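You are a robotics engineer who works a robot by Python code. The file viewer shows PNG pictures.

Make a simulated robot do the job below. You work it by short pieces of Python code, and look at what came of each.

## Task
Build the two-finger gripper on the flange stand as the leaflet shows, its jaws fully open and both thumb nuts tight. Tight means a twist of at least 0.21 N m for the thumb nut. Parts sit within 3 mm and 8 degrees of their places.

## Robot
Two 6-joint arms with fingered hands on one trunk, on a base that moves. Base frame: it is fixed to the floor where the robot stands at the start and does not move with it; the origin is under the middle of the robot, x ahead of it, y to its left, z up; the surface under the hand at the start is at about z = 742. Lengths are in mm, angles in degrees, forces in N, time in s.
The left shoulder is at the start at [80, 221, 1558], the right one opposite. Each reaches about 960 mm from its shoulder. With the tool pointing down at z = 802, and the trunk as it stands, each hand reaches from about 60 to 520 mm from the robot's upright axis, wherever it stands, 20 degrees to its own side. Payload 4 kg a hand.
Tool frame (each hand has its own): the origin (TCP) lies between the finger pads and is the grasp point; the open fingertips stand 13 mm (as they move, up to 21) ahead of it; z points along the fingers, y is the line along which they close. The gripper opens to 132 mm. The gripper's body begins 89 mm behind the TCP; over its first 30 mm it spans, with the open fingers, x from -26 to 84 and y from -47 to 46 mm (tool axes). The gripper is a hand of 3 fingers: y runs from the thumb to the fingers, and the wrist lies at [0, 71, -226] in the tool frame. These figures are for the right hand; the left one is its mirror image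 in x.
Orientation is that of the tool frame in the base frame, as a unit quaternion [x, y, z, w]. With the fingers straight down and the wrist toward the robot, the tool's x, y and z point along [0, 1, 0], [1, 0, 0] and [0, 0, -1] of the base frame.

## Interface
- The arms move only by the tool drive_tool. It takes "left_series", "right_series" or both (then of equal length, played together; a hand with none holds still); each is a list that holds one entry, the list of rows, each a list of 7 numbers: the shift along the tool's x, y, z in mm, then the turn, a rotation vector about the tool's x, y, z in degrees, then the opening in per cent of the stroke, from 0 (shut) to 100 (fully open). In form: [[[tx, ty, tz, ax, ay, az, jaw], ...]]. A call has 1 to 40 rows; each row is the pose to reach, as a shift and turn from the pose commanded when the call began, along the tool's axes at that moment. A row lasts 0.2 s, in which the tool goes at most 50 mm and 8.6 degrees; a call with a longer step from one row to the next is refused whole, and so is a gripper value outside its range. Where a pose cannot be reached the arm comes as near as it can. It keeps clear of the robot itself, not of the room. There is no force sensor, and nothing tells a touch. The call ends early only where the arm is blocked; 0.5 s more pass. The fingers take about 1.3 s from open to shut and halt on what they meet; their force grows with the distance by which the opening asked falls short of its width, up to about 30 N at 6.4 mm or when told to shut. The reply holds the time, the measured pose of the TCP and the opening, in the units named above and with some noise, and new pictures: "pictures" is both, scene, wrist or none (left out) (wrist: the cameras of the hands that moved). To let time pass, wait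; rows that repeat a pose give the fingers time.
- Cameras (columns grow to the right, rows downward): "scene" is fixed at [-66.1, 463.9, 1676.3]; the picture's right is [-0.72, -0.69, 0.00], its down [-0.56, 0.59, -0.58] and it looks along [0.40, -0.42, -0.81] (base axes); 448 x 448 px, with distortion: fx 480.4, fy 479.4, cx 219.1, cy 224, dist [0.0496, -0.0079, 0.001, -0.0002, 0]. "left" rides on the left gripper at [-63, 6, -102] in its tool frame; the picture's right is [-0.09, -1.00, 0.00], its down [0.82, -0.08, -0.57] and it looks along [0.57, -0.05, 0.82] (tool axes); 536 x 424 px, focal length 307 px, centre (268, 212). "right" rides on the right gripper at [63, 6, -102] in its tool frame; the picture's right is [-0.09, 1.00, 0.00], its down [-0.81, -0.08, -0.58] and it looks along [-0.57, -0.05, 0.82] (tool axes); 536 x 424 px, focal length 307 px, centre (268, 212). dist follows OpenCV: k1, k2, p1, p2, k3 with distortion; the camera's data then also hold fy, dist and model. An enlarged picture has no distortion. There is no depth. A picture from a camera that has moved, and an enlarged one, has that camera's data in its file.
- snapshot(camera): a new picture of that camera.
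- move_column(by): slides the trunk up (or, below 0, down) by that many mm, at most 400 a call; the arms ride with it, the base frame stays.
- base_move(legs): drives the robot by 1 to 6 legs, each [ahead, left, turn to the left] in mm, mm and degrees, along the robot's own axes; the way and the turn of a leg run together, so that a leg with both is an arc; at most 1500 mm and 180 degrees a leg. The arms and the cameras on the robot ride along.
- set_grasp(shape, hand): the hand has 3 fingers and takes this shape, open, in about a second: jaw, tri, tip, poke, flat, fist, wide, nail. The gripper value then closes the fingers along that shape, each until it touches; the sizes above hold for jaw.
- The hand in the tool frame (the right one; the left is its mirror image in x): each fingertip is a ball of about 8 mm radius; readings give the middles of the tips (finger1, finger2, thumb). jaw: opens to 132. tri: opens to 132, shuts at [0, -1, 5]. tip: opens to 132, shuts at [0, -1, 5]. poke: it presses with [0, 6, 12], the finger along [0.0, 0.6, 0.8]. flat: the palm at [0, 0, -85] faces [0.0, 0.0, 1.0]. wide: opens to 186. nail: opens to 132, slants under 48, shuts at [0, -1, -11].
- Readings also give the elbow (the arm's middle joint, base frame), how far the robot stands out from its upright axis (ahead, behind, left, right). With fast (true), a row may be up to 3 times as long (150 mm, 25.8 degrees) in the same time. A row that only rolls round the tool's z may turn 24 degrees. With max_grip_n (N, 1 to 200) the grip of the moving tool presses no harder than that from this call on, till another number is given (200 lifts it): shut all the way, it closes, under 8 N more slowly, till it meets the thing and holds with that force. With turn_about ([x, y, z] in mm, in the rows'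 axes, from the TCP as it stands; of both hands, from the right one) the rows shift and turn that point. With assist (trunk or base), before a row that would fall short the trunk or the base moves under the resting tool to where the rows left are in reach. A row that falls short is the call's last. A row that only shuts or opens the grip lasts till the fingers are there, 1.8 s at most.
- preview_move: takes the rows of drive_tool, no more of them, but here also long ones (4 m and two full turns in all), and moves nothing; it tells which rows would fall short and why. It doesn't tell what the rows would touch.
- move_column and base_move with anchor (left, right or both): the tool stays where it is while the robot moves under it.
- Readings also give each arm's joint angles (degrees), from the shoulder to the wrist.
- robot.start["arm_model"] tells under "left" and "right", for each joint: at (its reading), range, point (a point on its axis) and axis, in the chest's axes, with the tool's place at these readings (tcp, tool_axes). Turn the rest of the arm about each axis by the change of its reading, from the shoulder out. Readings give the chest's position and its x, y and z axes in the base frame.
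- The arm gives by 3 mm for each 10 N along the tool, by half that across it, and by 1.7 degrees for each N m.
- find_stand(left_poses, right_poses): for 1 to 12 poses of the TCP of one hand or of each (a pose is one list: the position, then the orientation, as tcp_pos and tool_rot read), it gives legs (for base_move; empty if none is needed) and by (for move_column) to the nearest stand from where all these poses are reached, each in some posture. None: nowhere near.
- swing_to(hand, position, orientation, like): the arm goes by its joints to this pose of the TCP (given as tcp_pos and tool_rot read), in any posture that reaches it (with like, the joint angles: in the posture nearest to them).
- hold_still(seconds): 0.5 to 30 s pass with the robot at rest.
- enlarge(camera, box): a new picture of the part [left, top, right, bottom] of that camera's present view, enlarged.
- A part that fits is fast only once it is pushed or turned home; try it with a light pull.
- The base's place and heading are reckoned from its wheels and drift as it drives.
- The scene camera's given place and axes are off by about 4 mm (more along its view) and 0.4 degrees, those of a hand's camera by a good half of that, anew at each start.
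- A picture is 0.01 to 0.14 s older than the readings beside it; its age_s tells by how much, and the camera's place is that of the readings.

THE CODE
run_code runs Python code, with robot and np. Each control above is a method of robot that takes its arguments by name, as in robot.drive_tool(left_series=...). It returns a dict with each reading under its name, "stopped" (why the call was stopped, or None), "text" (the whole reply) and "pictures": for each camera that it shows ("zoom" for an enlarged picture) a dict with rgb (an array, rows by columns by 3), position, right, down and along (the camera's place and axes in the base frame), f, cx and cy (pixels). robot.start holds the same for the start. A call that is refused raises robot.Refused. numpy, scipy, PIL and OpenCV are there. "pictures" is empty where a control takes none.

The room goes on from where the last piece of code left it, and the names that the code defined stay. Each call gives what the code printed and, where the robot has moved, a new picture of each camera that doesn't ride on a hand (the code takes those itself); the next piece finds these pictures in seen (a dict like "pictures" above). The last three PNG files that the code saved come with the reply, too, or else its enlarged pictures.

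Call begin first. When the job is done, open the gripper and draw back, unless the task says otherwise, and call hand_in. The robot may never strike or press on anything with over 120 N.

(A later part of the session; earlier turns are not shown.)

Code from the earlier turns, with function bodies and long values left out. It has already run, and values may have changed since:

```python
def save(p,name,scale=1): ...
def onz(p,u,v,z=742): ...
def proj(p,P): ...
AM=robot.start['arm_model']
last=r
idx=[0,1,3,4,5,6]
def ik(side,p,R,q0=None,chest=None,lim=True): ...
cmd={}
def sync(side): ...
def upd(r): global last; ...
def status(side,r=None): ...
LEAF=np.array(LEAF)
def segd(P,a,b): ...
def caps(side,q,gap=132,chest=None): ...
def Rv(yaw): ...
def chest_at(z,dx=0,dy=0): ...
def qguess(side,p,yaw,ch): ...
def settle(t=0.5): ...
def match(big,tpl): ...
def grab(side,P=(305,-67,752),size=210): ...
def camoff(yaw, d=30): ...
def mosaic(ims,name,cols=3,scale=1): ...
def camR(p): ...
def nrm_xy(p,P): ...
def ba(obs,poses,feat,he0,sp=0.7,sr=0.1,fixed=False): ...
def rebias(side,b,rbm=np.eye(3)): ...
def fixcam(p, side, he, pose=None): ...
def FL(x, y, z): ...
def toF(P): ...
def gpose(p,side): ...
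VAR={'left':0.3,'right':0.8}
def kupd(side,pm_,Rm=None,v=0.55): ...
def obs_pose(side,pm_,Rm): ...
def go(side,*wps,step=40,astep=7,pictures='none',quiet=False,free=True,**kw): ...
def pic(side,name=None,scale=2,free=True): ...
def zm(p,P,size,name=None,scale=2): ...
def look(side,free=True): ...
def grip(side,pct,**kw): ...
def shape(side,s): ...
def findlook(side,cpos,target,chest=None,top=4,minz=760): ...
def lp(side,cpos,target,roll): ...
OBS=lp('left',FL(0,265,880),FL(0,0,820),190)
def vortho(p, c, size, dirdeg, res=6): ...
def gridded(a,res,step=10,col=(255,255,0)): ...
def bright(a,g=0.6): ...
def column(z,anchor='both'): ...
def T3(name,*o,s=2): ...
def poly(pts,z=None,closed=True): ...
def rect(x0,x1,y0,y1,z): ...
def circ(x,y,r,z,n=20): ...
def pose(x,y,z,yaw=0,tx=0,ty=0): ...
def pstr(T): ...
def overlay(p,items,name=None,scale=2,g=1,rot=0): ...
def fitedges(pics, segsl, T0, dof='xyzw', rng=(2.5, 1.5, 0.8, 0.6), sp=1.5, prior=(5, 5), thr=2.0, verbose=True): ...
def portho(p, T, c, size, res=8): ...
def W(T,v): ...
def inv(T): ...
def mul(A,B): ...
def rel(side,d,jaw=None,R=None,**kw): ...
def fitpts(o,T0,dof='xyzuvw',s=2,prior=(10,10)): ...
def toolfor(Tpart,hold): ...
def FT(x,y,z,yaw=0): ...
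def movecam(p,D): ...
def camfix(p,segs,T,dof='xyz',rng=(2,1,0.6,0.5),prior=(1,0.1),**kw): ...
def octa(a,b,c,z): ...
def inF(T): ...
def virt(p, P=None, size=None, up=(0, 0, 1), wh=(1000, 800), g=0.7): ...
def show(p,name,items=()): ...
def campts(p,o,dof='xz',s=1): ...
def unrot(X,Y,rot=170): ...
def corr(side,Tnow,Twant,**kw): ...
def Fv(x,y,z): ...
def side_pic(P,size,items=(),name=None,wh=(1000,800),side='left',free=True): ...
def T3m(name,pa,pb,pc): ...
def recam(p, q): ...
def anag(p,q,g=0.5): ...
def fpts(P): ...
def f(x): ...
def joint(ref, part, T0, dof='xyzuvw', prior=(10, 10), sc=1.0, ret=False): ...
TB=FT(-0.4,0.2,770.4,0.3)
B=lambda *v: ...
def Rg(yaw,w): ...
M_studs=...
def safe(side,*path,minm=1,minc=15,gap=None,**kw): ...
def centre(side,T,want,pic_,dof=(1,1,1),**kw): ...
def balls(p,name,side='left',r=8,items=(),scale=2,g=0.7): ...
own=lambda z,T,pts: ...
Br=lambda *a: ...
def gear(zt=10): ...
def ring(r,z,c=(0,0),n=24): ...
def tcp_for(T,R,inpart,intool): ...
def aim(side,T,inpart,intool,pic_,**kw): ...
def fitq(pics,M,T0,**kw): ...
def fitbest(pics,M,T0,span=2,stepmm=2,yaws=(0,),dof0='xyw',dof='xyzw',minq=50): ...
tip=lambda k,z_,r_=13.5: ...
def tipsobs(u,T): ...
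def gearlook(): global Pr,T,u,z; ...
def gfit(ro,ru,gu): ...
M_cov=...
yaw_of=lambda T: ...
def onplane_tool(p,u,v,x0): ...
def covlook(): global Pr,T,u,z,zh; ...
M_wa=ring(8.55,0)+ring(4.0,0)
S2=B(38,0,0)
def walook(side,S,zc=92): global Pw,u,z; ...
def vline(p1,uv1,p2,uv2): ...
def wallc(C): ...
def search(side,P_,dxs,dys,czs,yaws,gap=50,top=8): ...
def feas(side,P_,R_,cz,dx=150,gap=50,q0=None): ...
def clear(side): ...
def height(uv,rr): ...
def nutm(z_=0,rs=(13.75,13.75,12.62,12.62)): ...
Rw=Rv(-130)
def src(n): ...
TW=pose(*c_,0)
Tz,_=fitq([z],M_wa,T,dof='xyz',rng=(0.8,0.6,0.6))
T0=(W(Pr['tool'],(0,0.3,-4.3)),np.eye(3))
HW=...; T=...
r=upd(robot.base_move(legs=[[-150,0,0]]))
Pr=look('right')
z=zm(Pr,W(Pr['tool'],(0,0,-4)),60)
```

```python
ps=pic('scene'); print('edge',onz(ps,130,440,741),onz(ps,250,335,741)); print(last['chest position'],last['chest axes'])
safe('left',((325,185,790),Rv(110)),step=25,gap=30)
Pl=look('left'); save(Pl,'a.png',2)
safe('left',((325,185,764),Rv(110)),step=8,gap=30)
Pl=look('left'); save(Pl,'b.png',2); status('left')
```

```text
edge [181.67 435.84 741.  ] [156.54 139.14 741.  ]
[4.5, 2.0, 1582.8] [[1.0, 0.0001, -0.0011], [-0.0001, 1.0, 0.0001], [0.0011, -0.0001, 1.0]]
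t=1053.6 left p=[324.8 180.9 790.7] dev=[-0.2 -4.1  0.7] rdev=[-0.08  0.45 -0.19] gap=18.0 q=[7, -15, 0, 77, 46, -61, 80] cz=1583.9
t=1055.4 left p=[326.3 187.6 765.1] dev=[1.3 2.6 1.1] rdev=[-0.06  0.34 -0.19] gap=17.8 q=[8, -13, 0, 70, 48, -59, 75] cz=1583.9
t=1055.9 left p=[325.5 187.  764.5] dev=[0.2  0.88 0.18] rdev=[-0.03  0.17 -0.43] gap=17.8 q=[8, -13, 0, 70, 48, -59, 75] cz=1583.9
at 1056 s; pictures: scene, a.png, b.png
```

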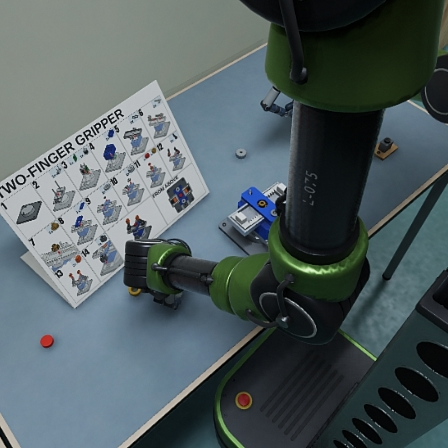

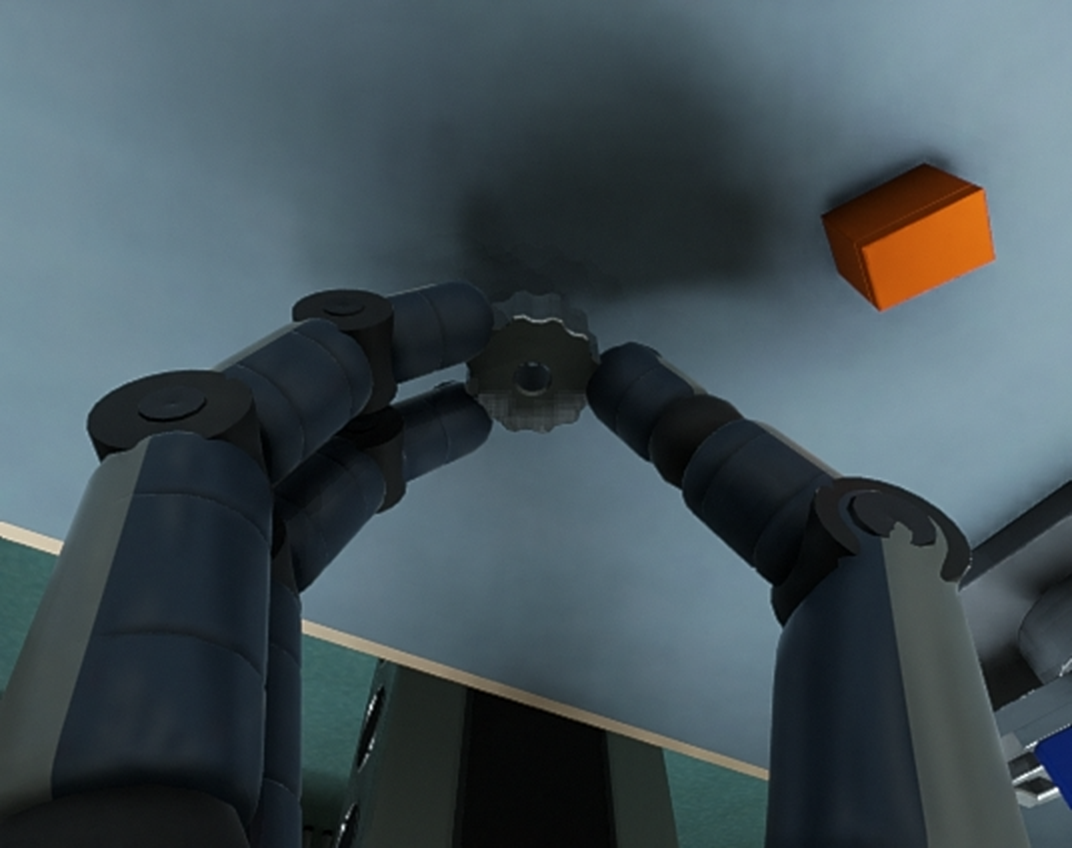

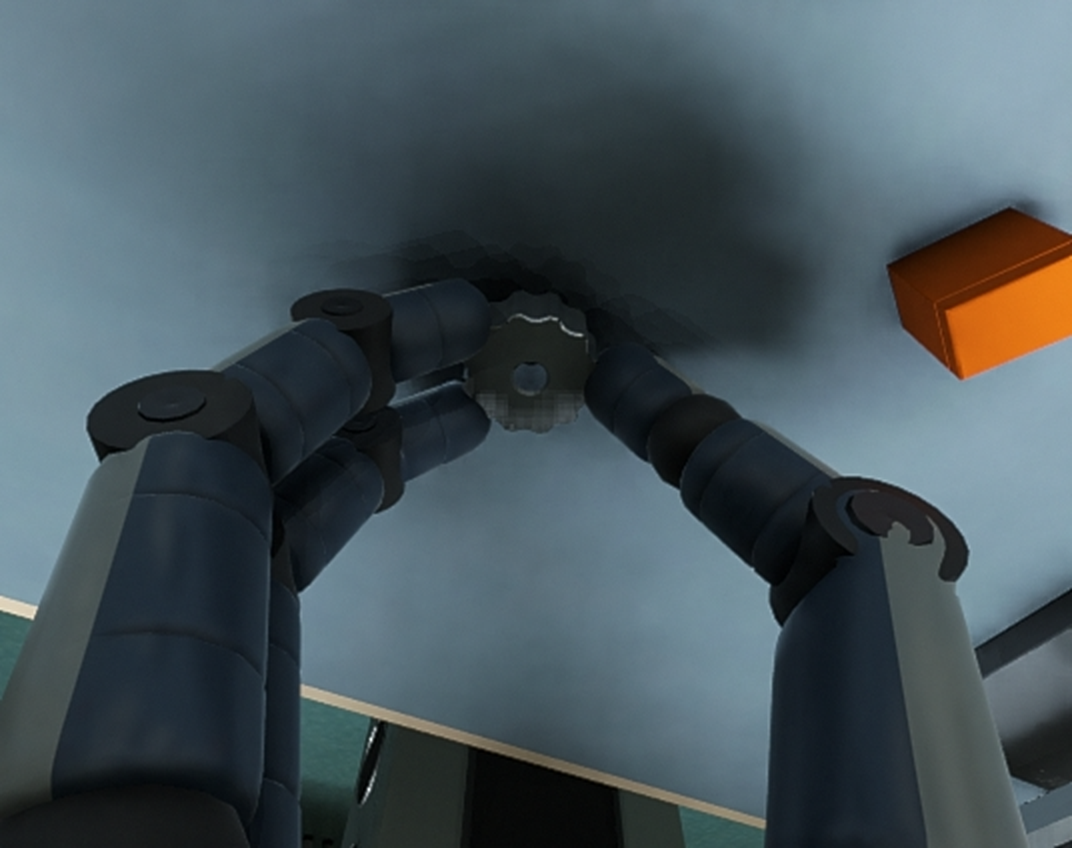

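```python
rel('left',(0,0,756.3-cmd['left'][0][2]),step=2,free=False); settle(); status('left')
grip('left',28)
rel('left',(0,0,25),step=8,free=False)
Pl=look('left'); save(Pl,'a.png',2)
TN2=pose(*onz(Pl,*proj(Pl,np.array([cmd['left'][0][0],cmd['left'][0][1],753.5])),753.5),0)
safe('left',((330,170,880),Rv(105)),step=30); grip('left',100,max_grip_n=200)
safe('left',(OBS[0]+[0,20,40],OBS[1]),OBS)
Pl=look('left'); overlay(Pl,[(M_cov,pose(*B(0,0,0),yaw_of(TB))),(M_studs,TB)],'b.png')
```

```text
t=1057.0 left p=[326.6 186.4 757.7] dev=[1.3  0.28 1.4 ] rdev=[-0.03  0.17 -0.43] gap=17.8 q=[8, -12, 0, 67, 48, -58, 74] cz=1583.9
t=1057.5 left p=[326.7 186.4 757.7] dev=[1.4  0.28 1.4 ] rdev=[-0.03  0.17 -0.43] gap=17.8 q=[8, -12, 0, 67, 48, -58, 74] cz=1583.9
 grip 28 gap 37.9 [[-11.9, 26.1, 4.6], [11.8, 26.2, 5.2], [0.2, -27.2, 4.2]] 
t=1060.9 left p=[325.1 186.2 782.2] dev=[-0.2   0.08  0.9 ] rdev=[-0.01  0.06  0.27] gap=38.2 q=[8, -14, 0, 74, 46, -60, 78] cz=1583.9
t=1062.9 left p=[331.6 170.1 882.7] dev=[1.6 0.1 2.7] rdev=[0.1  0.13 0.29] gap=38.2 q=[4, -20, 0, 98, 41, -73, 90] cz=1583.5
 grip 100 gap 131.7 [[-10.8, 73.7, 5.0], [11.7, 74.2, 5.2], [0.1, -74.9, 3.7]] 
t=1067.2 left p=[328.3  86.6 846.8] dev=[ 2.59  2.47 -0.82] rdev=[ 0.19  0.01 -0.15] gap=131.7 q=[11, -20, 0, 76, 86, -49, 110] cz=1583.5
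at 1068 s; pictures: scene, a.png, b.png
```

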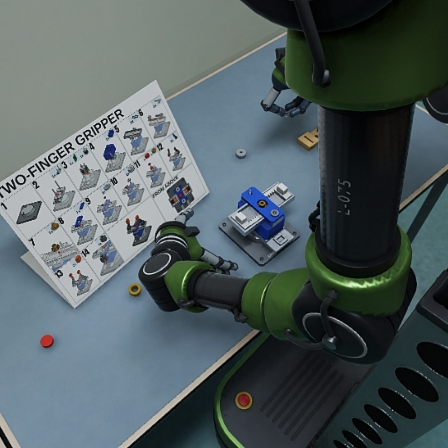

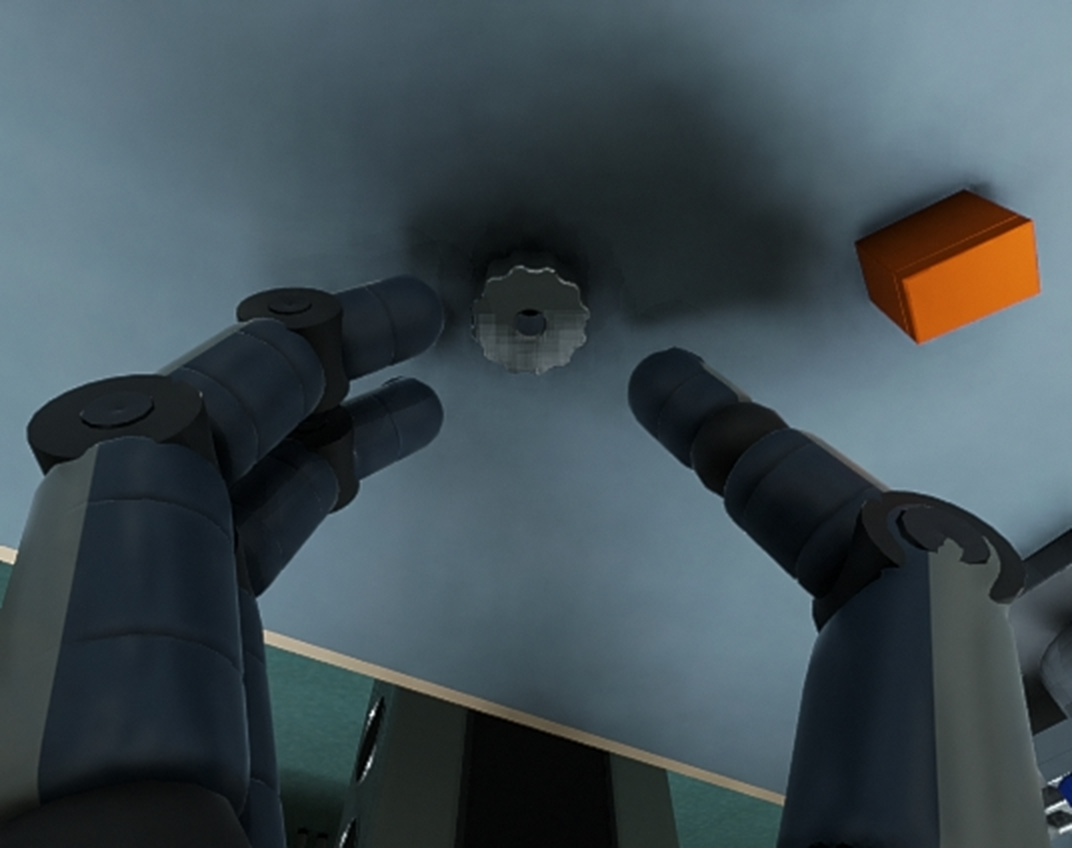

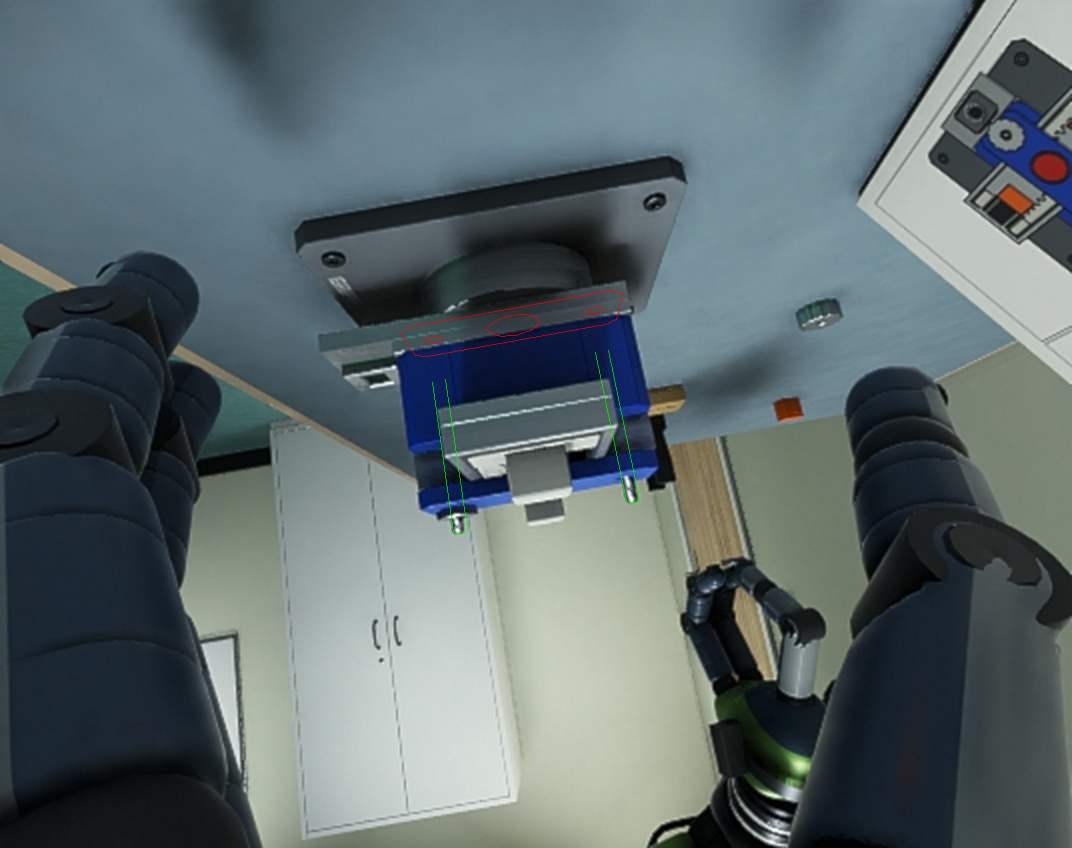

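```python
Rs=Rv(-95)
Tt=(tcp_for(pose(*B(38,0,102)),Rs,(0,0,0),HW[0]),Rs)
safe('right',(Tt[0]+[20,-80,35],Rs),(Tt[0]+[0,0,14],Rs),Tt,step=18,astep=4,gap=20)
walook('right',S2,95)
```

```text
t=1070.9 right p=[348.7 -66.2 868.3] dev=[0.11 1.05 0.6 ] rdev=[-0.34  0.13 -0.27] gap=4.4 q=[-18, -14, 0, 91, 40, -65, 100] cz=1583.0
[[11.5, 10.7, -10.4], [-12.5, 11.4, -9.5], [-0.2, -10.6, -11.6]] 4.4
at 1072 s; pictures: scene, b.png, a.png
```

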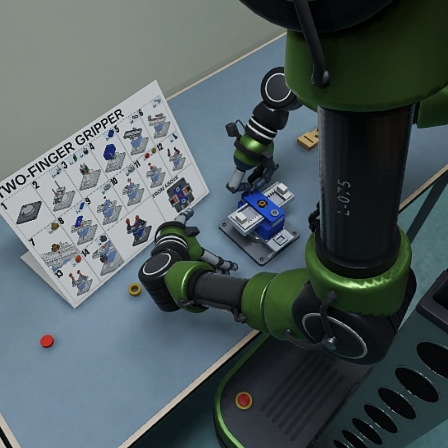

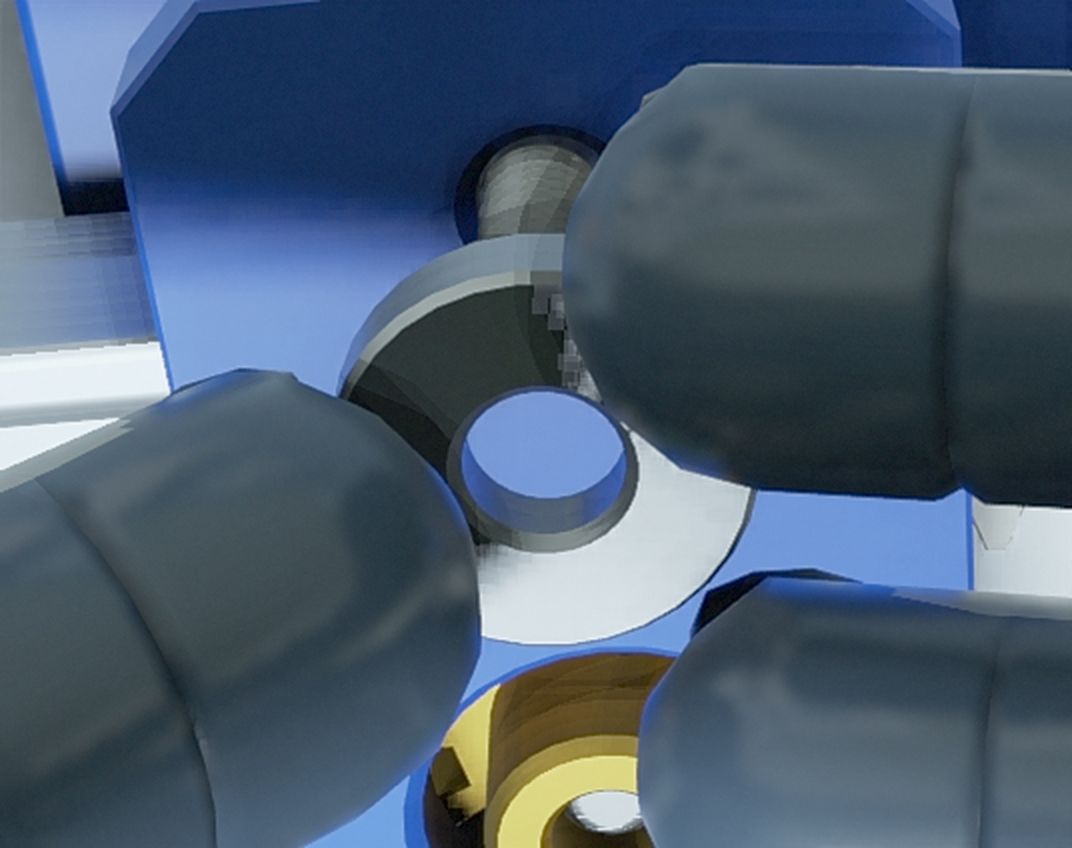

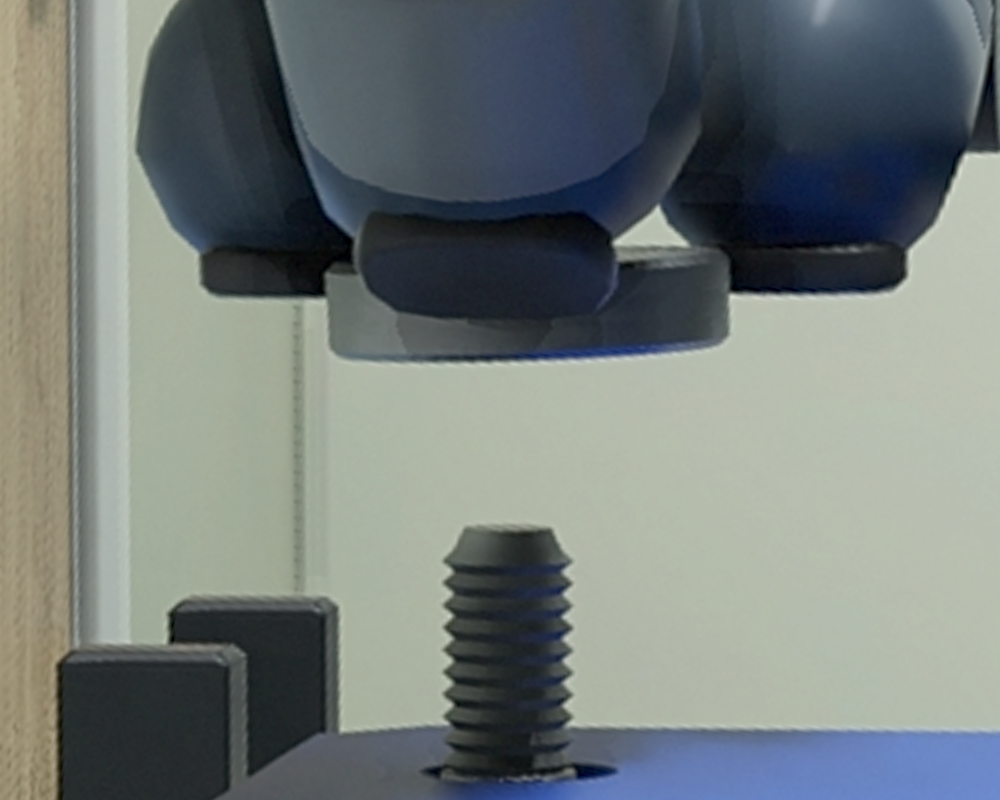

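```python
zt_=W(Pw['tool'],HW[0])[2]
a_=onz(z,543/2,468/2,zt_); b_=onz(z,540/2,207/2,zt_-23.2); d_=TB[1].T@(b_-a_); print(d_)
rel('right',TB[1]@np.array([0.9,d_[1],-6.0]),step=2,free=False)
walook('right',S2,92)
```

```text
[  0.31   0.35 -23.2 ]
t=1072.9 right p=[348.5 -66.2 862.7] dev=[-1.02  0.78  1.  ] rdev=[-0.23  0.01 -0.27] gap=4.4 q=[-18, -14, 0, 89, 41, -64, 99] cz=1583.0
[[11.5, 10.7, -10.4], [-12.5, 11.4, -9.5], [-0.2, -10.6, -11.6]] 4.4
at 1074 s; pictures: scene, b.png, a.png
```

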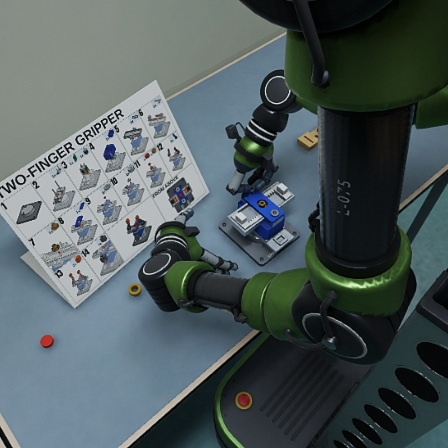

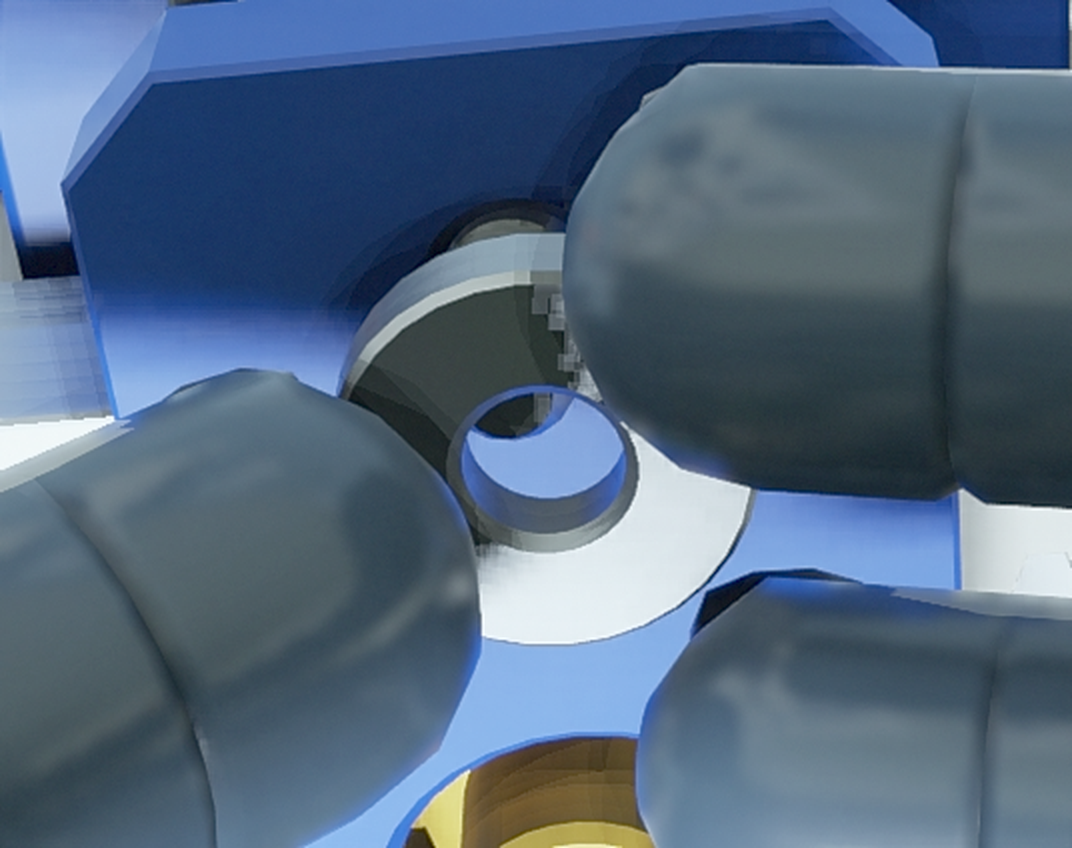

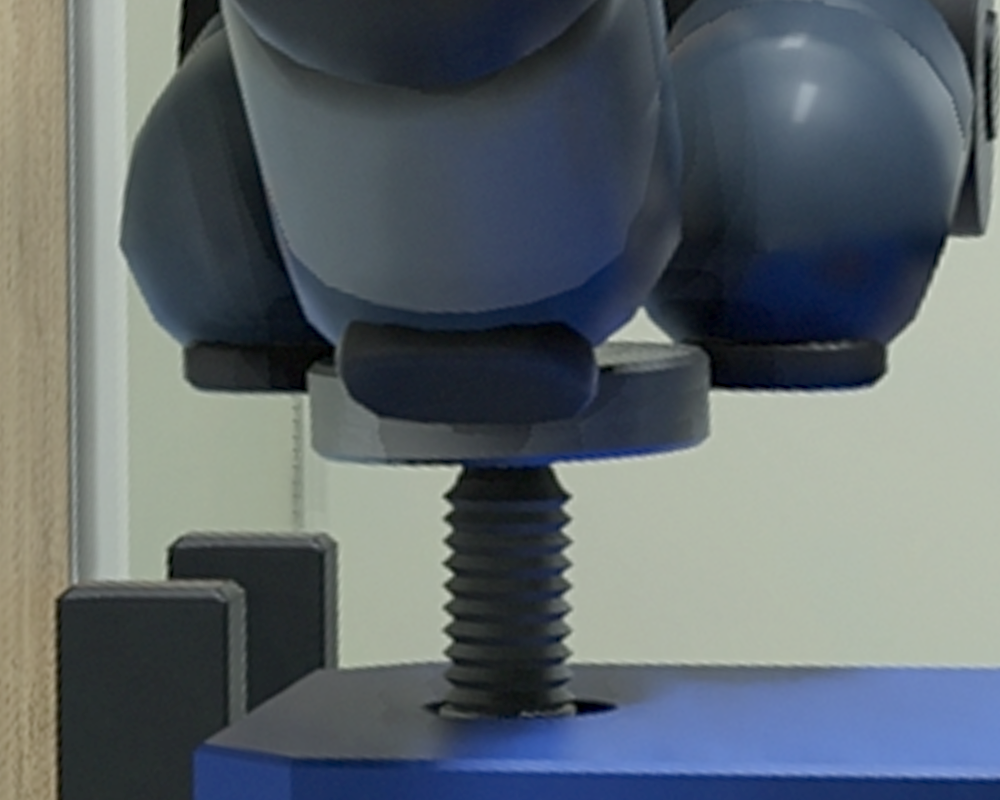

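```python
rel('right',TB[1]@np.array([0.1,1.1,0.2]),free=False)
walook('right',S2,92)
```

```text
t=1074.4 right p=[348.8 -66.2 862.9] dev=[-0.91 -0.31  1.  ] rdev=[-0.23  0.01 -0.27] gap=4.4 q=[-18, -13, 0, 89, 41, -64, 99] cz=1583.0
[[11.5, 10.7, -10.4], [-12.5, 11.4, -9.5], [-0.2, -10.6, -11.6]] 4.4
at 1075 s; pictures: scene, b.png, a.png
```

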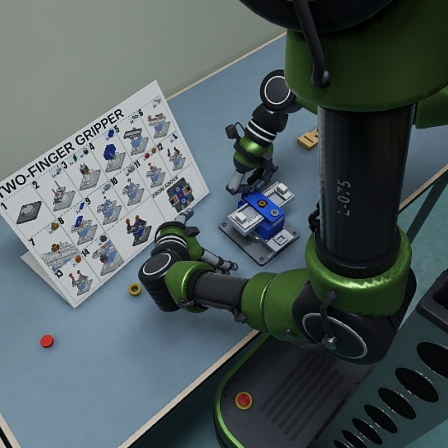

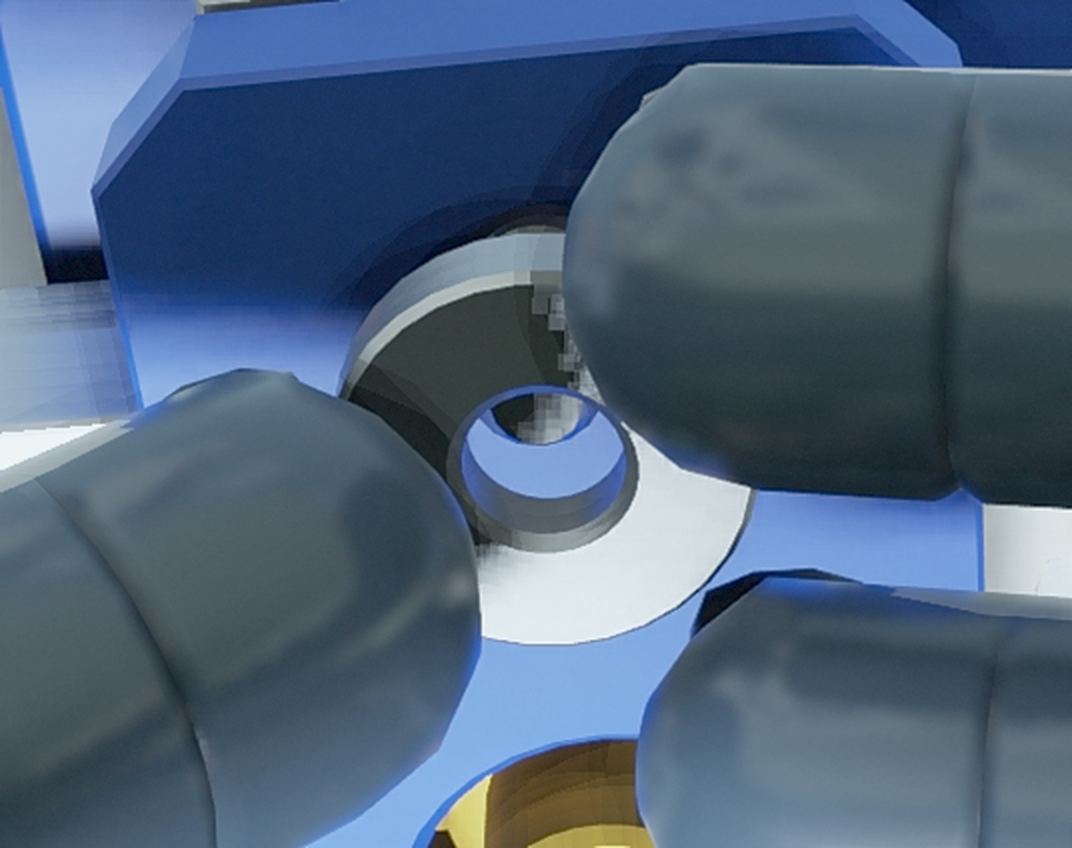

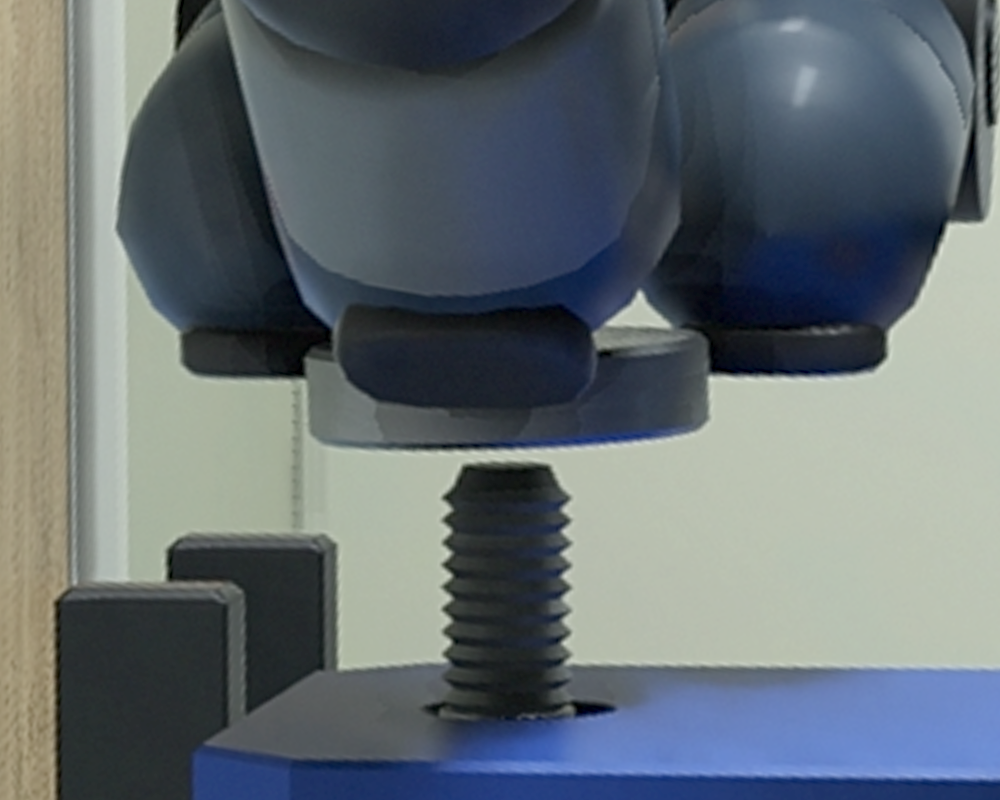

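```python
rel('right',(0,0,-5.2),step=1,free=False)
walook('right',S2,88)
```

```text
t=1076.9 right p=[349.4 -64.8 856.6] dev=[-0.31  1.09 -0.1 ] rdev=[-0.23  0.01 -0.27] gap=4.5 q=[-18, -13, 0, 88, 41, -64, 98] cz=1583.0
[[11.5, 10.7, -10.4], [-12.5, 11.4, -9.5], [-0.2, -10.6, -11.6]] 4.5
at 1078 s; pictures: scene, b.png, a.png
```

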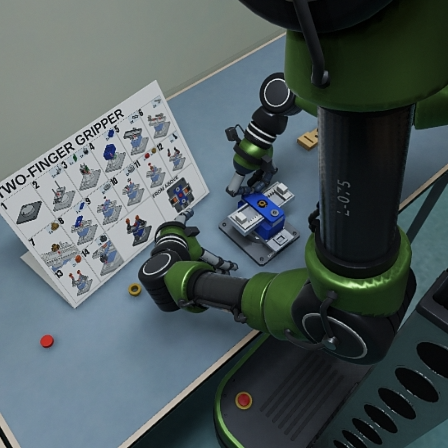

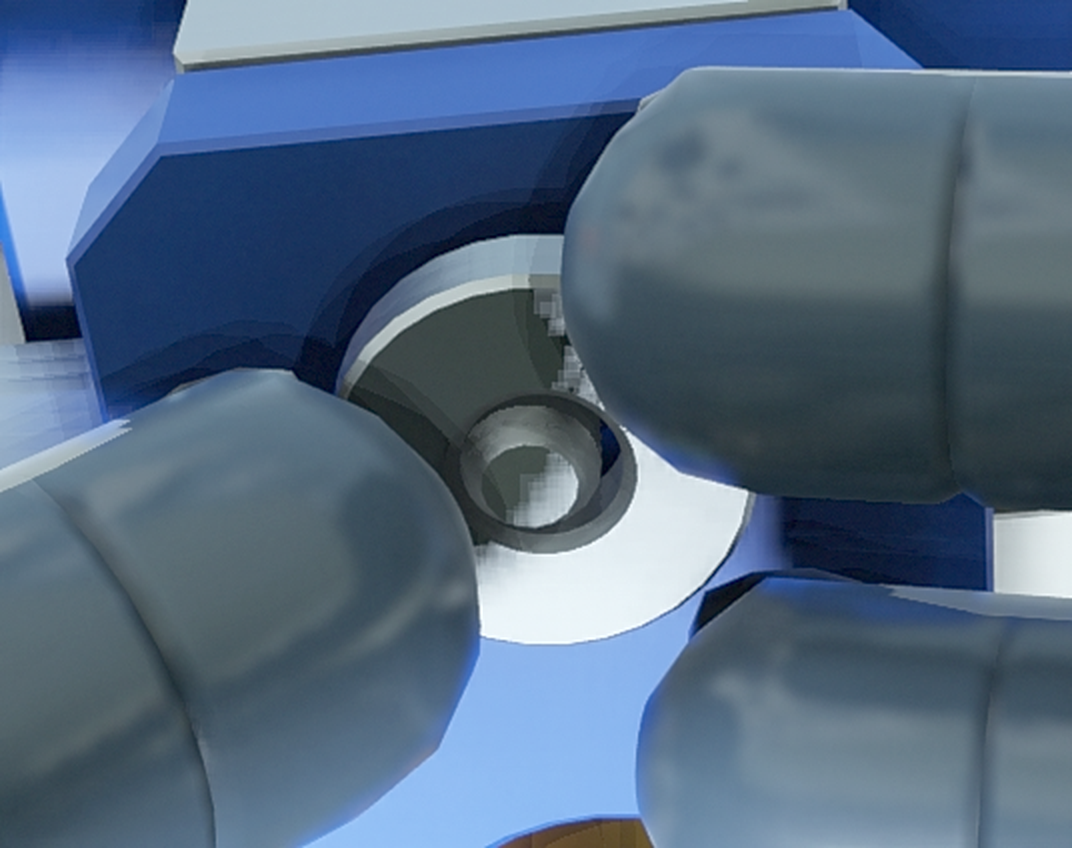

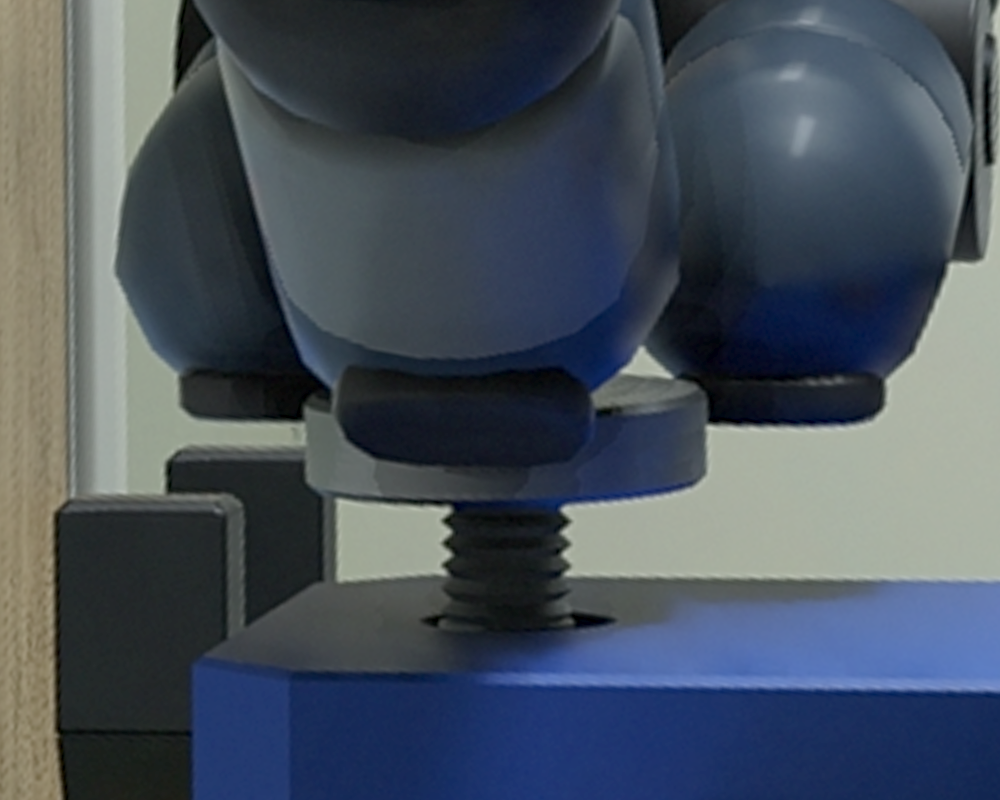

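```python
rel('right',TB[1]@np.array([0,0.4,-5.2]),step=1.2,free=False)
u=side_pic(S2+[0,0,85],45,[],'c.png',side='left')
grip('right',16)
rel('right',(0,0,45),step=8,free=False)
u=side_pic(B(0,0,85),120,[],'a.png',side='left')
```

```text
t=1079.4 right p=[349.2 -65.8 851.7] dev=[-0.54 -0.3   0.2 ] rdev=[-0.23  0.01 -0.27] gap=4.6 q=[-18, -13, 0, 87, 41, -63, 98] cz=1583.0
 grip 16 gap 20.9 [[11.4, 17.5, -10.9], [-12.8, 17.1, -11.2], [-0.2, -20.8, -11.9]] 
t=1082.8 right p=[349.8 -65.5 896.6] dev=[ 0.06 -0.    0.1 ] rdev=[-0.23  0.01 -0.27] gap=21.2 q=[-18, -15, 0, 96, 39, -69, 103] cz=1583.0
at 1083 s; pictures: scene, c.png, a.png
```

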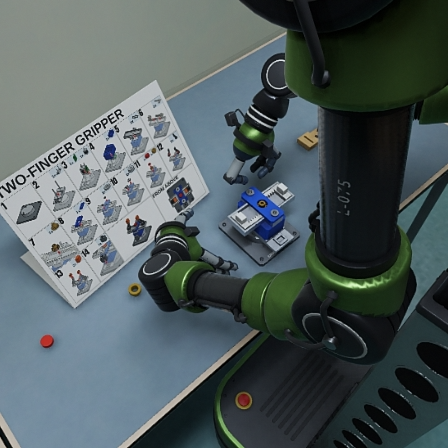

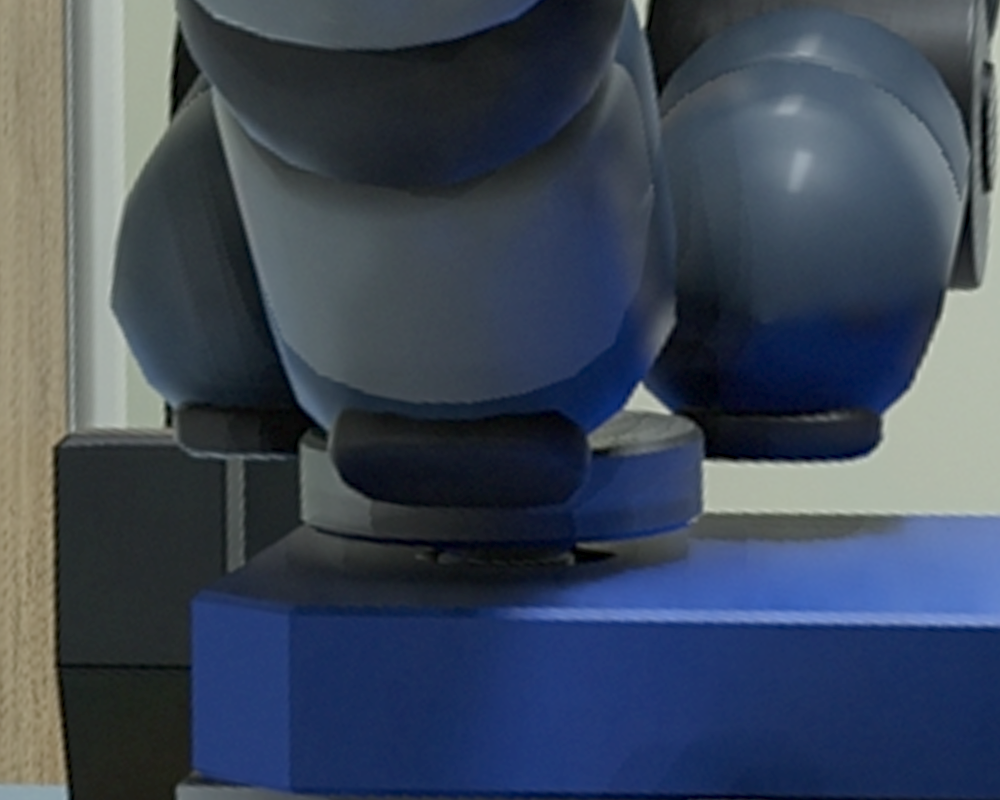

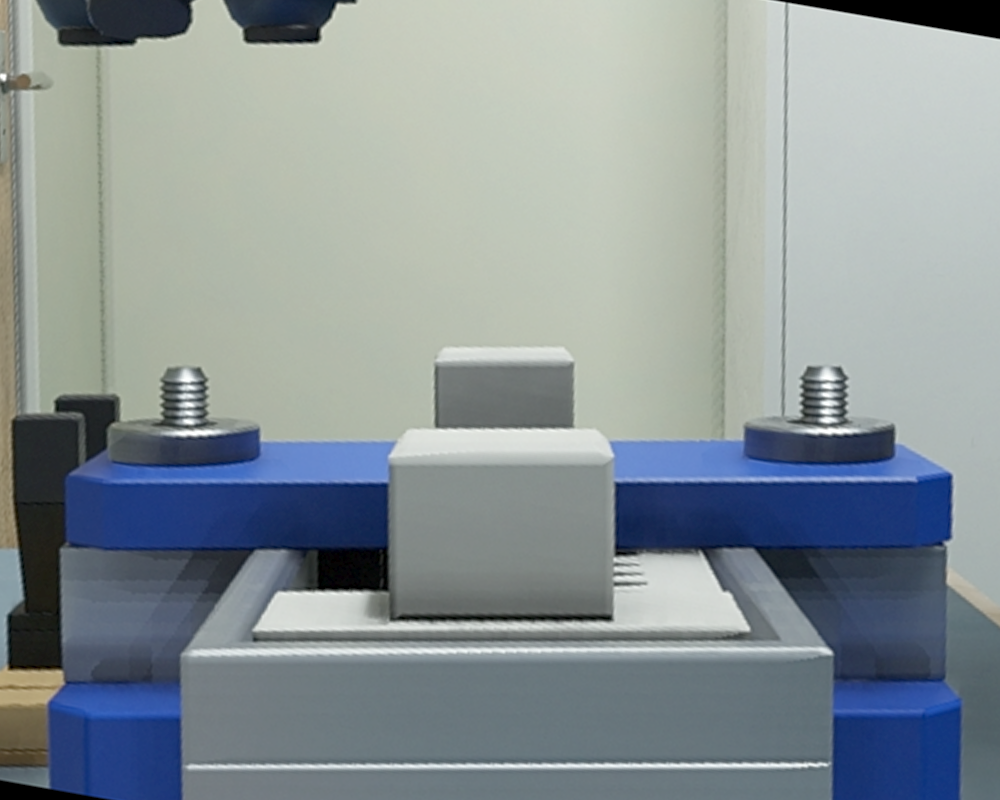

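```python
safe('right',((420,-180,900),Rv(-110)),gap=30); shape('right','jaw'); grip('right',31,max_grip_n=8)
for cz in (1540,1510,1480,1450):
    print(cz,'L',feas('left',OBS[0],OBS[1],cz,dx=0,gap=132,q0=np.array(last['left_joint angles'],float)),'R',[(yw,feas('right',(512,-222,756),Rv(yw),cz,dx=0,gap=40)) for yw in (-150,-130,-110,-95)])
```

```text
t=1084.7 right p=[ 419.6 -177.8  901.3] dev=[-0.4  2.2  1.3] rdev=[0.   0.   0.08] gap=21.2 q=[5, -9, 0, 92, 40, -75, 97] cz=1583.0
jaw 130.8 [[12.3, 73.0, 6.3], [-12.0, 73.4, 5.4], [0.0, -72.6, 5.3]]
 grip 31 gap 41.9 [[12.0, 28.2, 4.9], [-12.1, 29.0, 5.0], [0.0, -28.9, 3.9]] 
1540 L (42, 112, 454) R [(-150, (53, 101, 280)), (-130, (48, 101, 263)), (-110, (41, 93, 252)), (-95, (33, 89, 248))]
1510 L (39, 112, 454) R [(-150, (50, 101, 280)), (-130, (59, 101, 263)), (-110, (49, 93, 252)), (-95, (41, 89, 248))]
1480 L (37, 112, 454) R [(-150, (45, 101, 280)), (-130, (57, 101, 263)), (-110, (44, 93, 252)), (-95, (35, 89, 248))]
1450 L (34, 112, 454) R [(-150, (41, 101, 280)), (-130, (53, 101, 263)), (-110, (40, 93, 252)), (-95, (31, 89, 248))]
at 1088 s; pictures: scene
```

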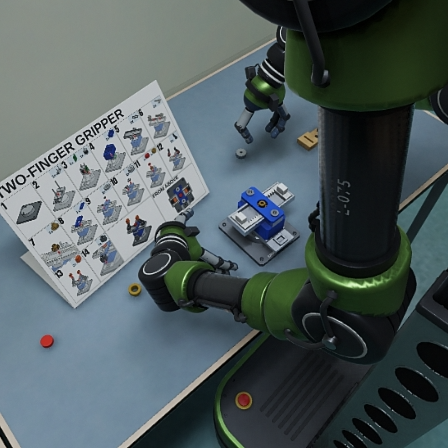

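```python
def qscan(side,P_,cz,yws,y0):
    rg=np.array(AM[side]['range']); ch=chest_at(cz,0,0); out={}
    for seq in ([y for y in yws if y>=y0],[y for y in yws if y<=y0][::-1]):
        q=qguess(side,np.array(P_),y0,ch); q[6]=(q[6]+180)%360-180
        for yw in seq:
            q,e=ik(side,np.array(P_,float),Rv(yw),q,ch,lim=False)
            m=np.minimum(q-rg[:,0],rg[:,1]-q)[idx].min(); C=caps(side,q,40,ch)
            out[yw]=(np.round(q).astype(int).tolist(),round(m),round(min(segd(LEAF,a,b)-r_ for a,b,r_ in C)),round(e,1))
    for yw in sorted(out): print('  ',yw,out[yw])
print(AM['right']['range'])
for cz in (1585,1540):
    print('right S2',cz); qscan('right',B(38,0,97),cz,range(-200,41,20),-100)
print('right S1'); qscan('right',B(-38,0,97),1585,range(-200,41,20),-100)
print('left S1'); qscan('left',B(-38,0,97),1585,range(-40,201,20),80)
```

```text
[[-107.0, 107.0], [-66.0, 124.0], [0.0, 0.0], [2.0, 147.0], [-164.0, 164.0], [-115.0, 115.0], [-172.0, 172.0]]
right S2 1585
   -200 ([-41, -14, 0, 90, -40, -61, -104], 52, 138, 0.0)
   -180 ([-37, -17, 0, 92, -32, -47, -126], 46, 136, 0.0)
   -160 ([-32, -19, 0, 94, -13, -36, -160], 12, 137, 0.0)
   -140 ([-26, -18, 0, 94, 15, -37, -203], -31, 141, 0.0)
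   -120 ([-21, -17, 0, 92, 33, -48, -236], -64, 148, 0.0)
   -100 ([-17, -14, 0, 90, 40, -62, -258], -86, 141, 0.0)
   -80 ([-16, -11, 0, 87, 41, -76, -274], -102, 139, 0.0)
   -60 ([-16, -7, 0, 84, 39, -88, -289], -117, 140, 0.0)
   -40 ([-18, -4, 0, 80, 34, -99, -303], -131, 132, 0.0)
   -20 ([-21, -1, 0, 77, 26, -107, -319], -147, 128, 0.0)
   0 ([-24, 1, 0, 75, 16, -113, -335], -163, 125, 0.0)
   20 ([-28, 61, 0, -49, 6, -52, -358], -186, 127, 0.0)
   40 ([-31, 61, 0, -49, -7, -51, -2], -51, 131, 0.0)
right S2 1540
   -200 ([-41, -16, 0, 100, -38, -66, -109], 47, 138, 0.0)
   -180 ([-37, -19, 0, 102, -29, -53, -131], 41, 136, 0.0)
   -160 ([-32, -21, 0, 103, -11, -44, -163], 9, 137, 0.0)
   -140 ([-26, -21, 0, 103, 13, -44, -200], -28, 141, 0.0)
   -120 ([-21, -19, 0, 102, 30, -54, -231], -59, 148, 0.0)
   -100 ([-17, -16, 0, 100, 38, -68, -253], -81, 141, 0.0)
   -80 ([-16, -13, 0, 97, 40, -82, -269], -97, 139, 0.0)
   -60 ([-16, -9, 0, 93, 39, -94, -284], -112, 140, 0.0)
   -40 ([-18, -6, 0, 90, 35, -105, -299], -127, 132, 0.0)
   -20 ([-21, -3, 0, 87, 27, -114, -315], -143, 128, 0.0)
   0 ([-24, -1, 0, 85, 18, -121, -332], -160, 125, 0.0)
   20 ([-28, 0, 0, 84, 6, -124, -351], -179, 127, 0.0)
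   40 ([-31, 0, 0, 84, -7, -124, -10], -9, 131, 0.0)
right S1
   -200 ([-55, -21, 0, 95, -42, -69, -91], 45, 205, 0.0)
   -180 ([-52, -24, 0, 97, -39, -53, -109], 42, 203, 0.0)
   -160 ([-46, -26, 0, 99, -27, -39, -137], 35, 204, 0.0)
   -140 ([-39, -27, 0, 99, 2, -32, -182], -10, 208, 0.0)
   -120 ([-31, -26, 0, 99, 29, -40, -226], -54, 215, 0.0)
   -100 ([-26, -24, 0, 97, 40, -55, -253], -81, 208, 0.0)
   -80 ([-23, -21, 0, 95, 42, -70, -270], -98, 206, 0.0)
   -60 ([-23, -17, 0, 93, 40, -83, -285], -113, 206, 0.0)
   -40 ([-24, -14, 0, 90, 36, -95, -299], -127, 199, 0.0)
   -20 ([-27, -11, 0, 87, 29, -104, -313], -141, 195, 0.0)
   0 ([-31, -9, 0, 85, 21, -111, -328], -156, 192, 0.0)
   20 ([-35, -7, 0, 84, 11, -115, -344], -172, 194, 0.0)
   40 ([-39, -7, 0, 83, 0, -117, -1], -2, 198, 0.0)
left S1
   -40 ([-53, 60, 0, -42, 10, -58, 5], -44, 199, 0.0)
   -20 ([-50, 60, 0, -44, 23, -55, -350], -178, 195, 0.0)
   0 ([-47, 4, 0, 71, 29, -103, -313], -141, 192, 0.0)
   20 ([-45, 1, 0, 75, 36, -95, -298], -126, 194, 0.0)
   40 ([-44, -3, 0, 79, 40, -83, -283], -111, 198, 0.0)
   60 ([-45, -6, 0, 83, 41, -71, -268], -96, 205, 0.0)
   80 ([-47, -10, 0, 86, 38, -57, -249], -77, 206, 0.0)
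   100 ([-50, -12, 0, 88, 28, -44, -224], -52, 207, 0.0)
   120 ([-55, -13, 0, 89, 5, -36, -188], -16, 215, 0.0)
   140 ([-60, -13, 0, 89, -20, -40, -149], 23, 209, 0.0)
   160 ([-64, -11, 0, 87, -35, -51, -119], 43, 205, 0.0)
   180 ([-67, -8, 0, 85, -41, -65, -99], 40, 203, 0.0)
   200 ([-68, -4, 0, 81, -41, -79, -83], 36, 204, 0.0)
at 1088 s; pictures: none, as the robot has not moved
```

```python
column(1540)
safe('right',((512,-222,800),Rv(-125)),gap=42,step=30)
Pr=look('right'); z=zm(Pr,np.array([512,-222,753.5]),70); save(z,'a.png',2); save(Pr,'b.png',2)
```

```text
column [4.8, 1.8, 1541.0] None []
t=1089.8 left p=[328.5  84.9 846.8] dev=[ 0.64 -2.49  1.05] rdev=[ 0.02 -0.03  0.01] gap=131.7 q=[10, -24, 0, 88, 80, -50, 120] cz=1541.2
t=1089.8 right p=[ 419.8 -178.   902.9] dev=[-0.2  2.   2.9] rdev=[-0.25 -0.07 -0.04] gap=42.4 q=[4, -10, 0, 101, 39, -80, 102] cz=1541.2
t=1091.4 right p=[ 511.6 -219.9  799.6] dev=[-0.4  2.1 -0.4] rdev=[ 0.03  0.11 -0.17] gap=42.4 q=[9, 7, 0, 64, 42, -59, 98] cz=1541.2
at 1092 s; pictures: scene, a.png, b.png
```

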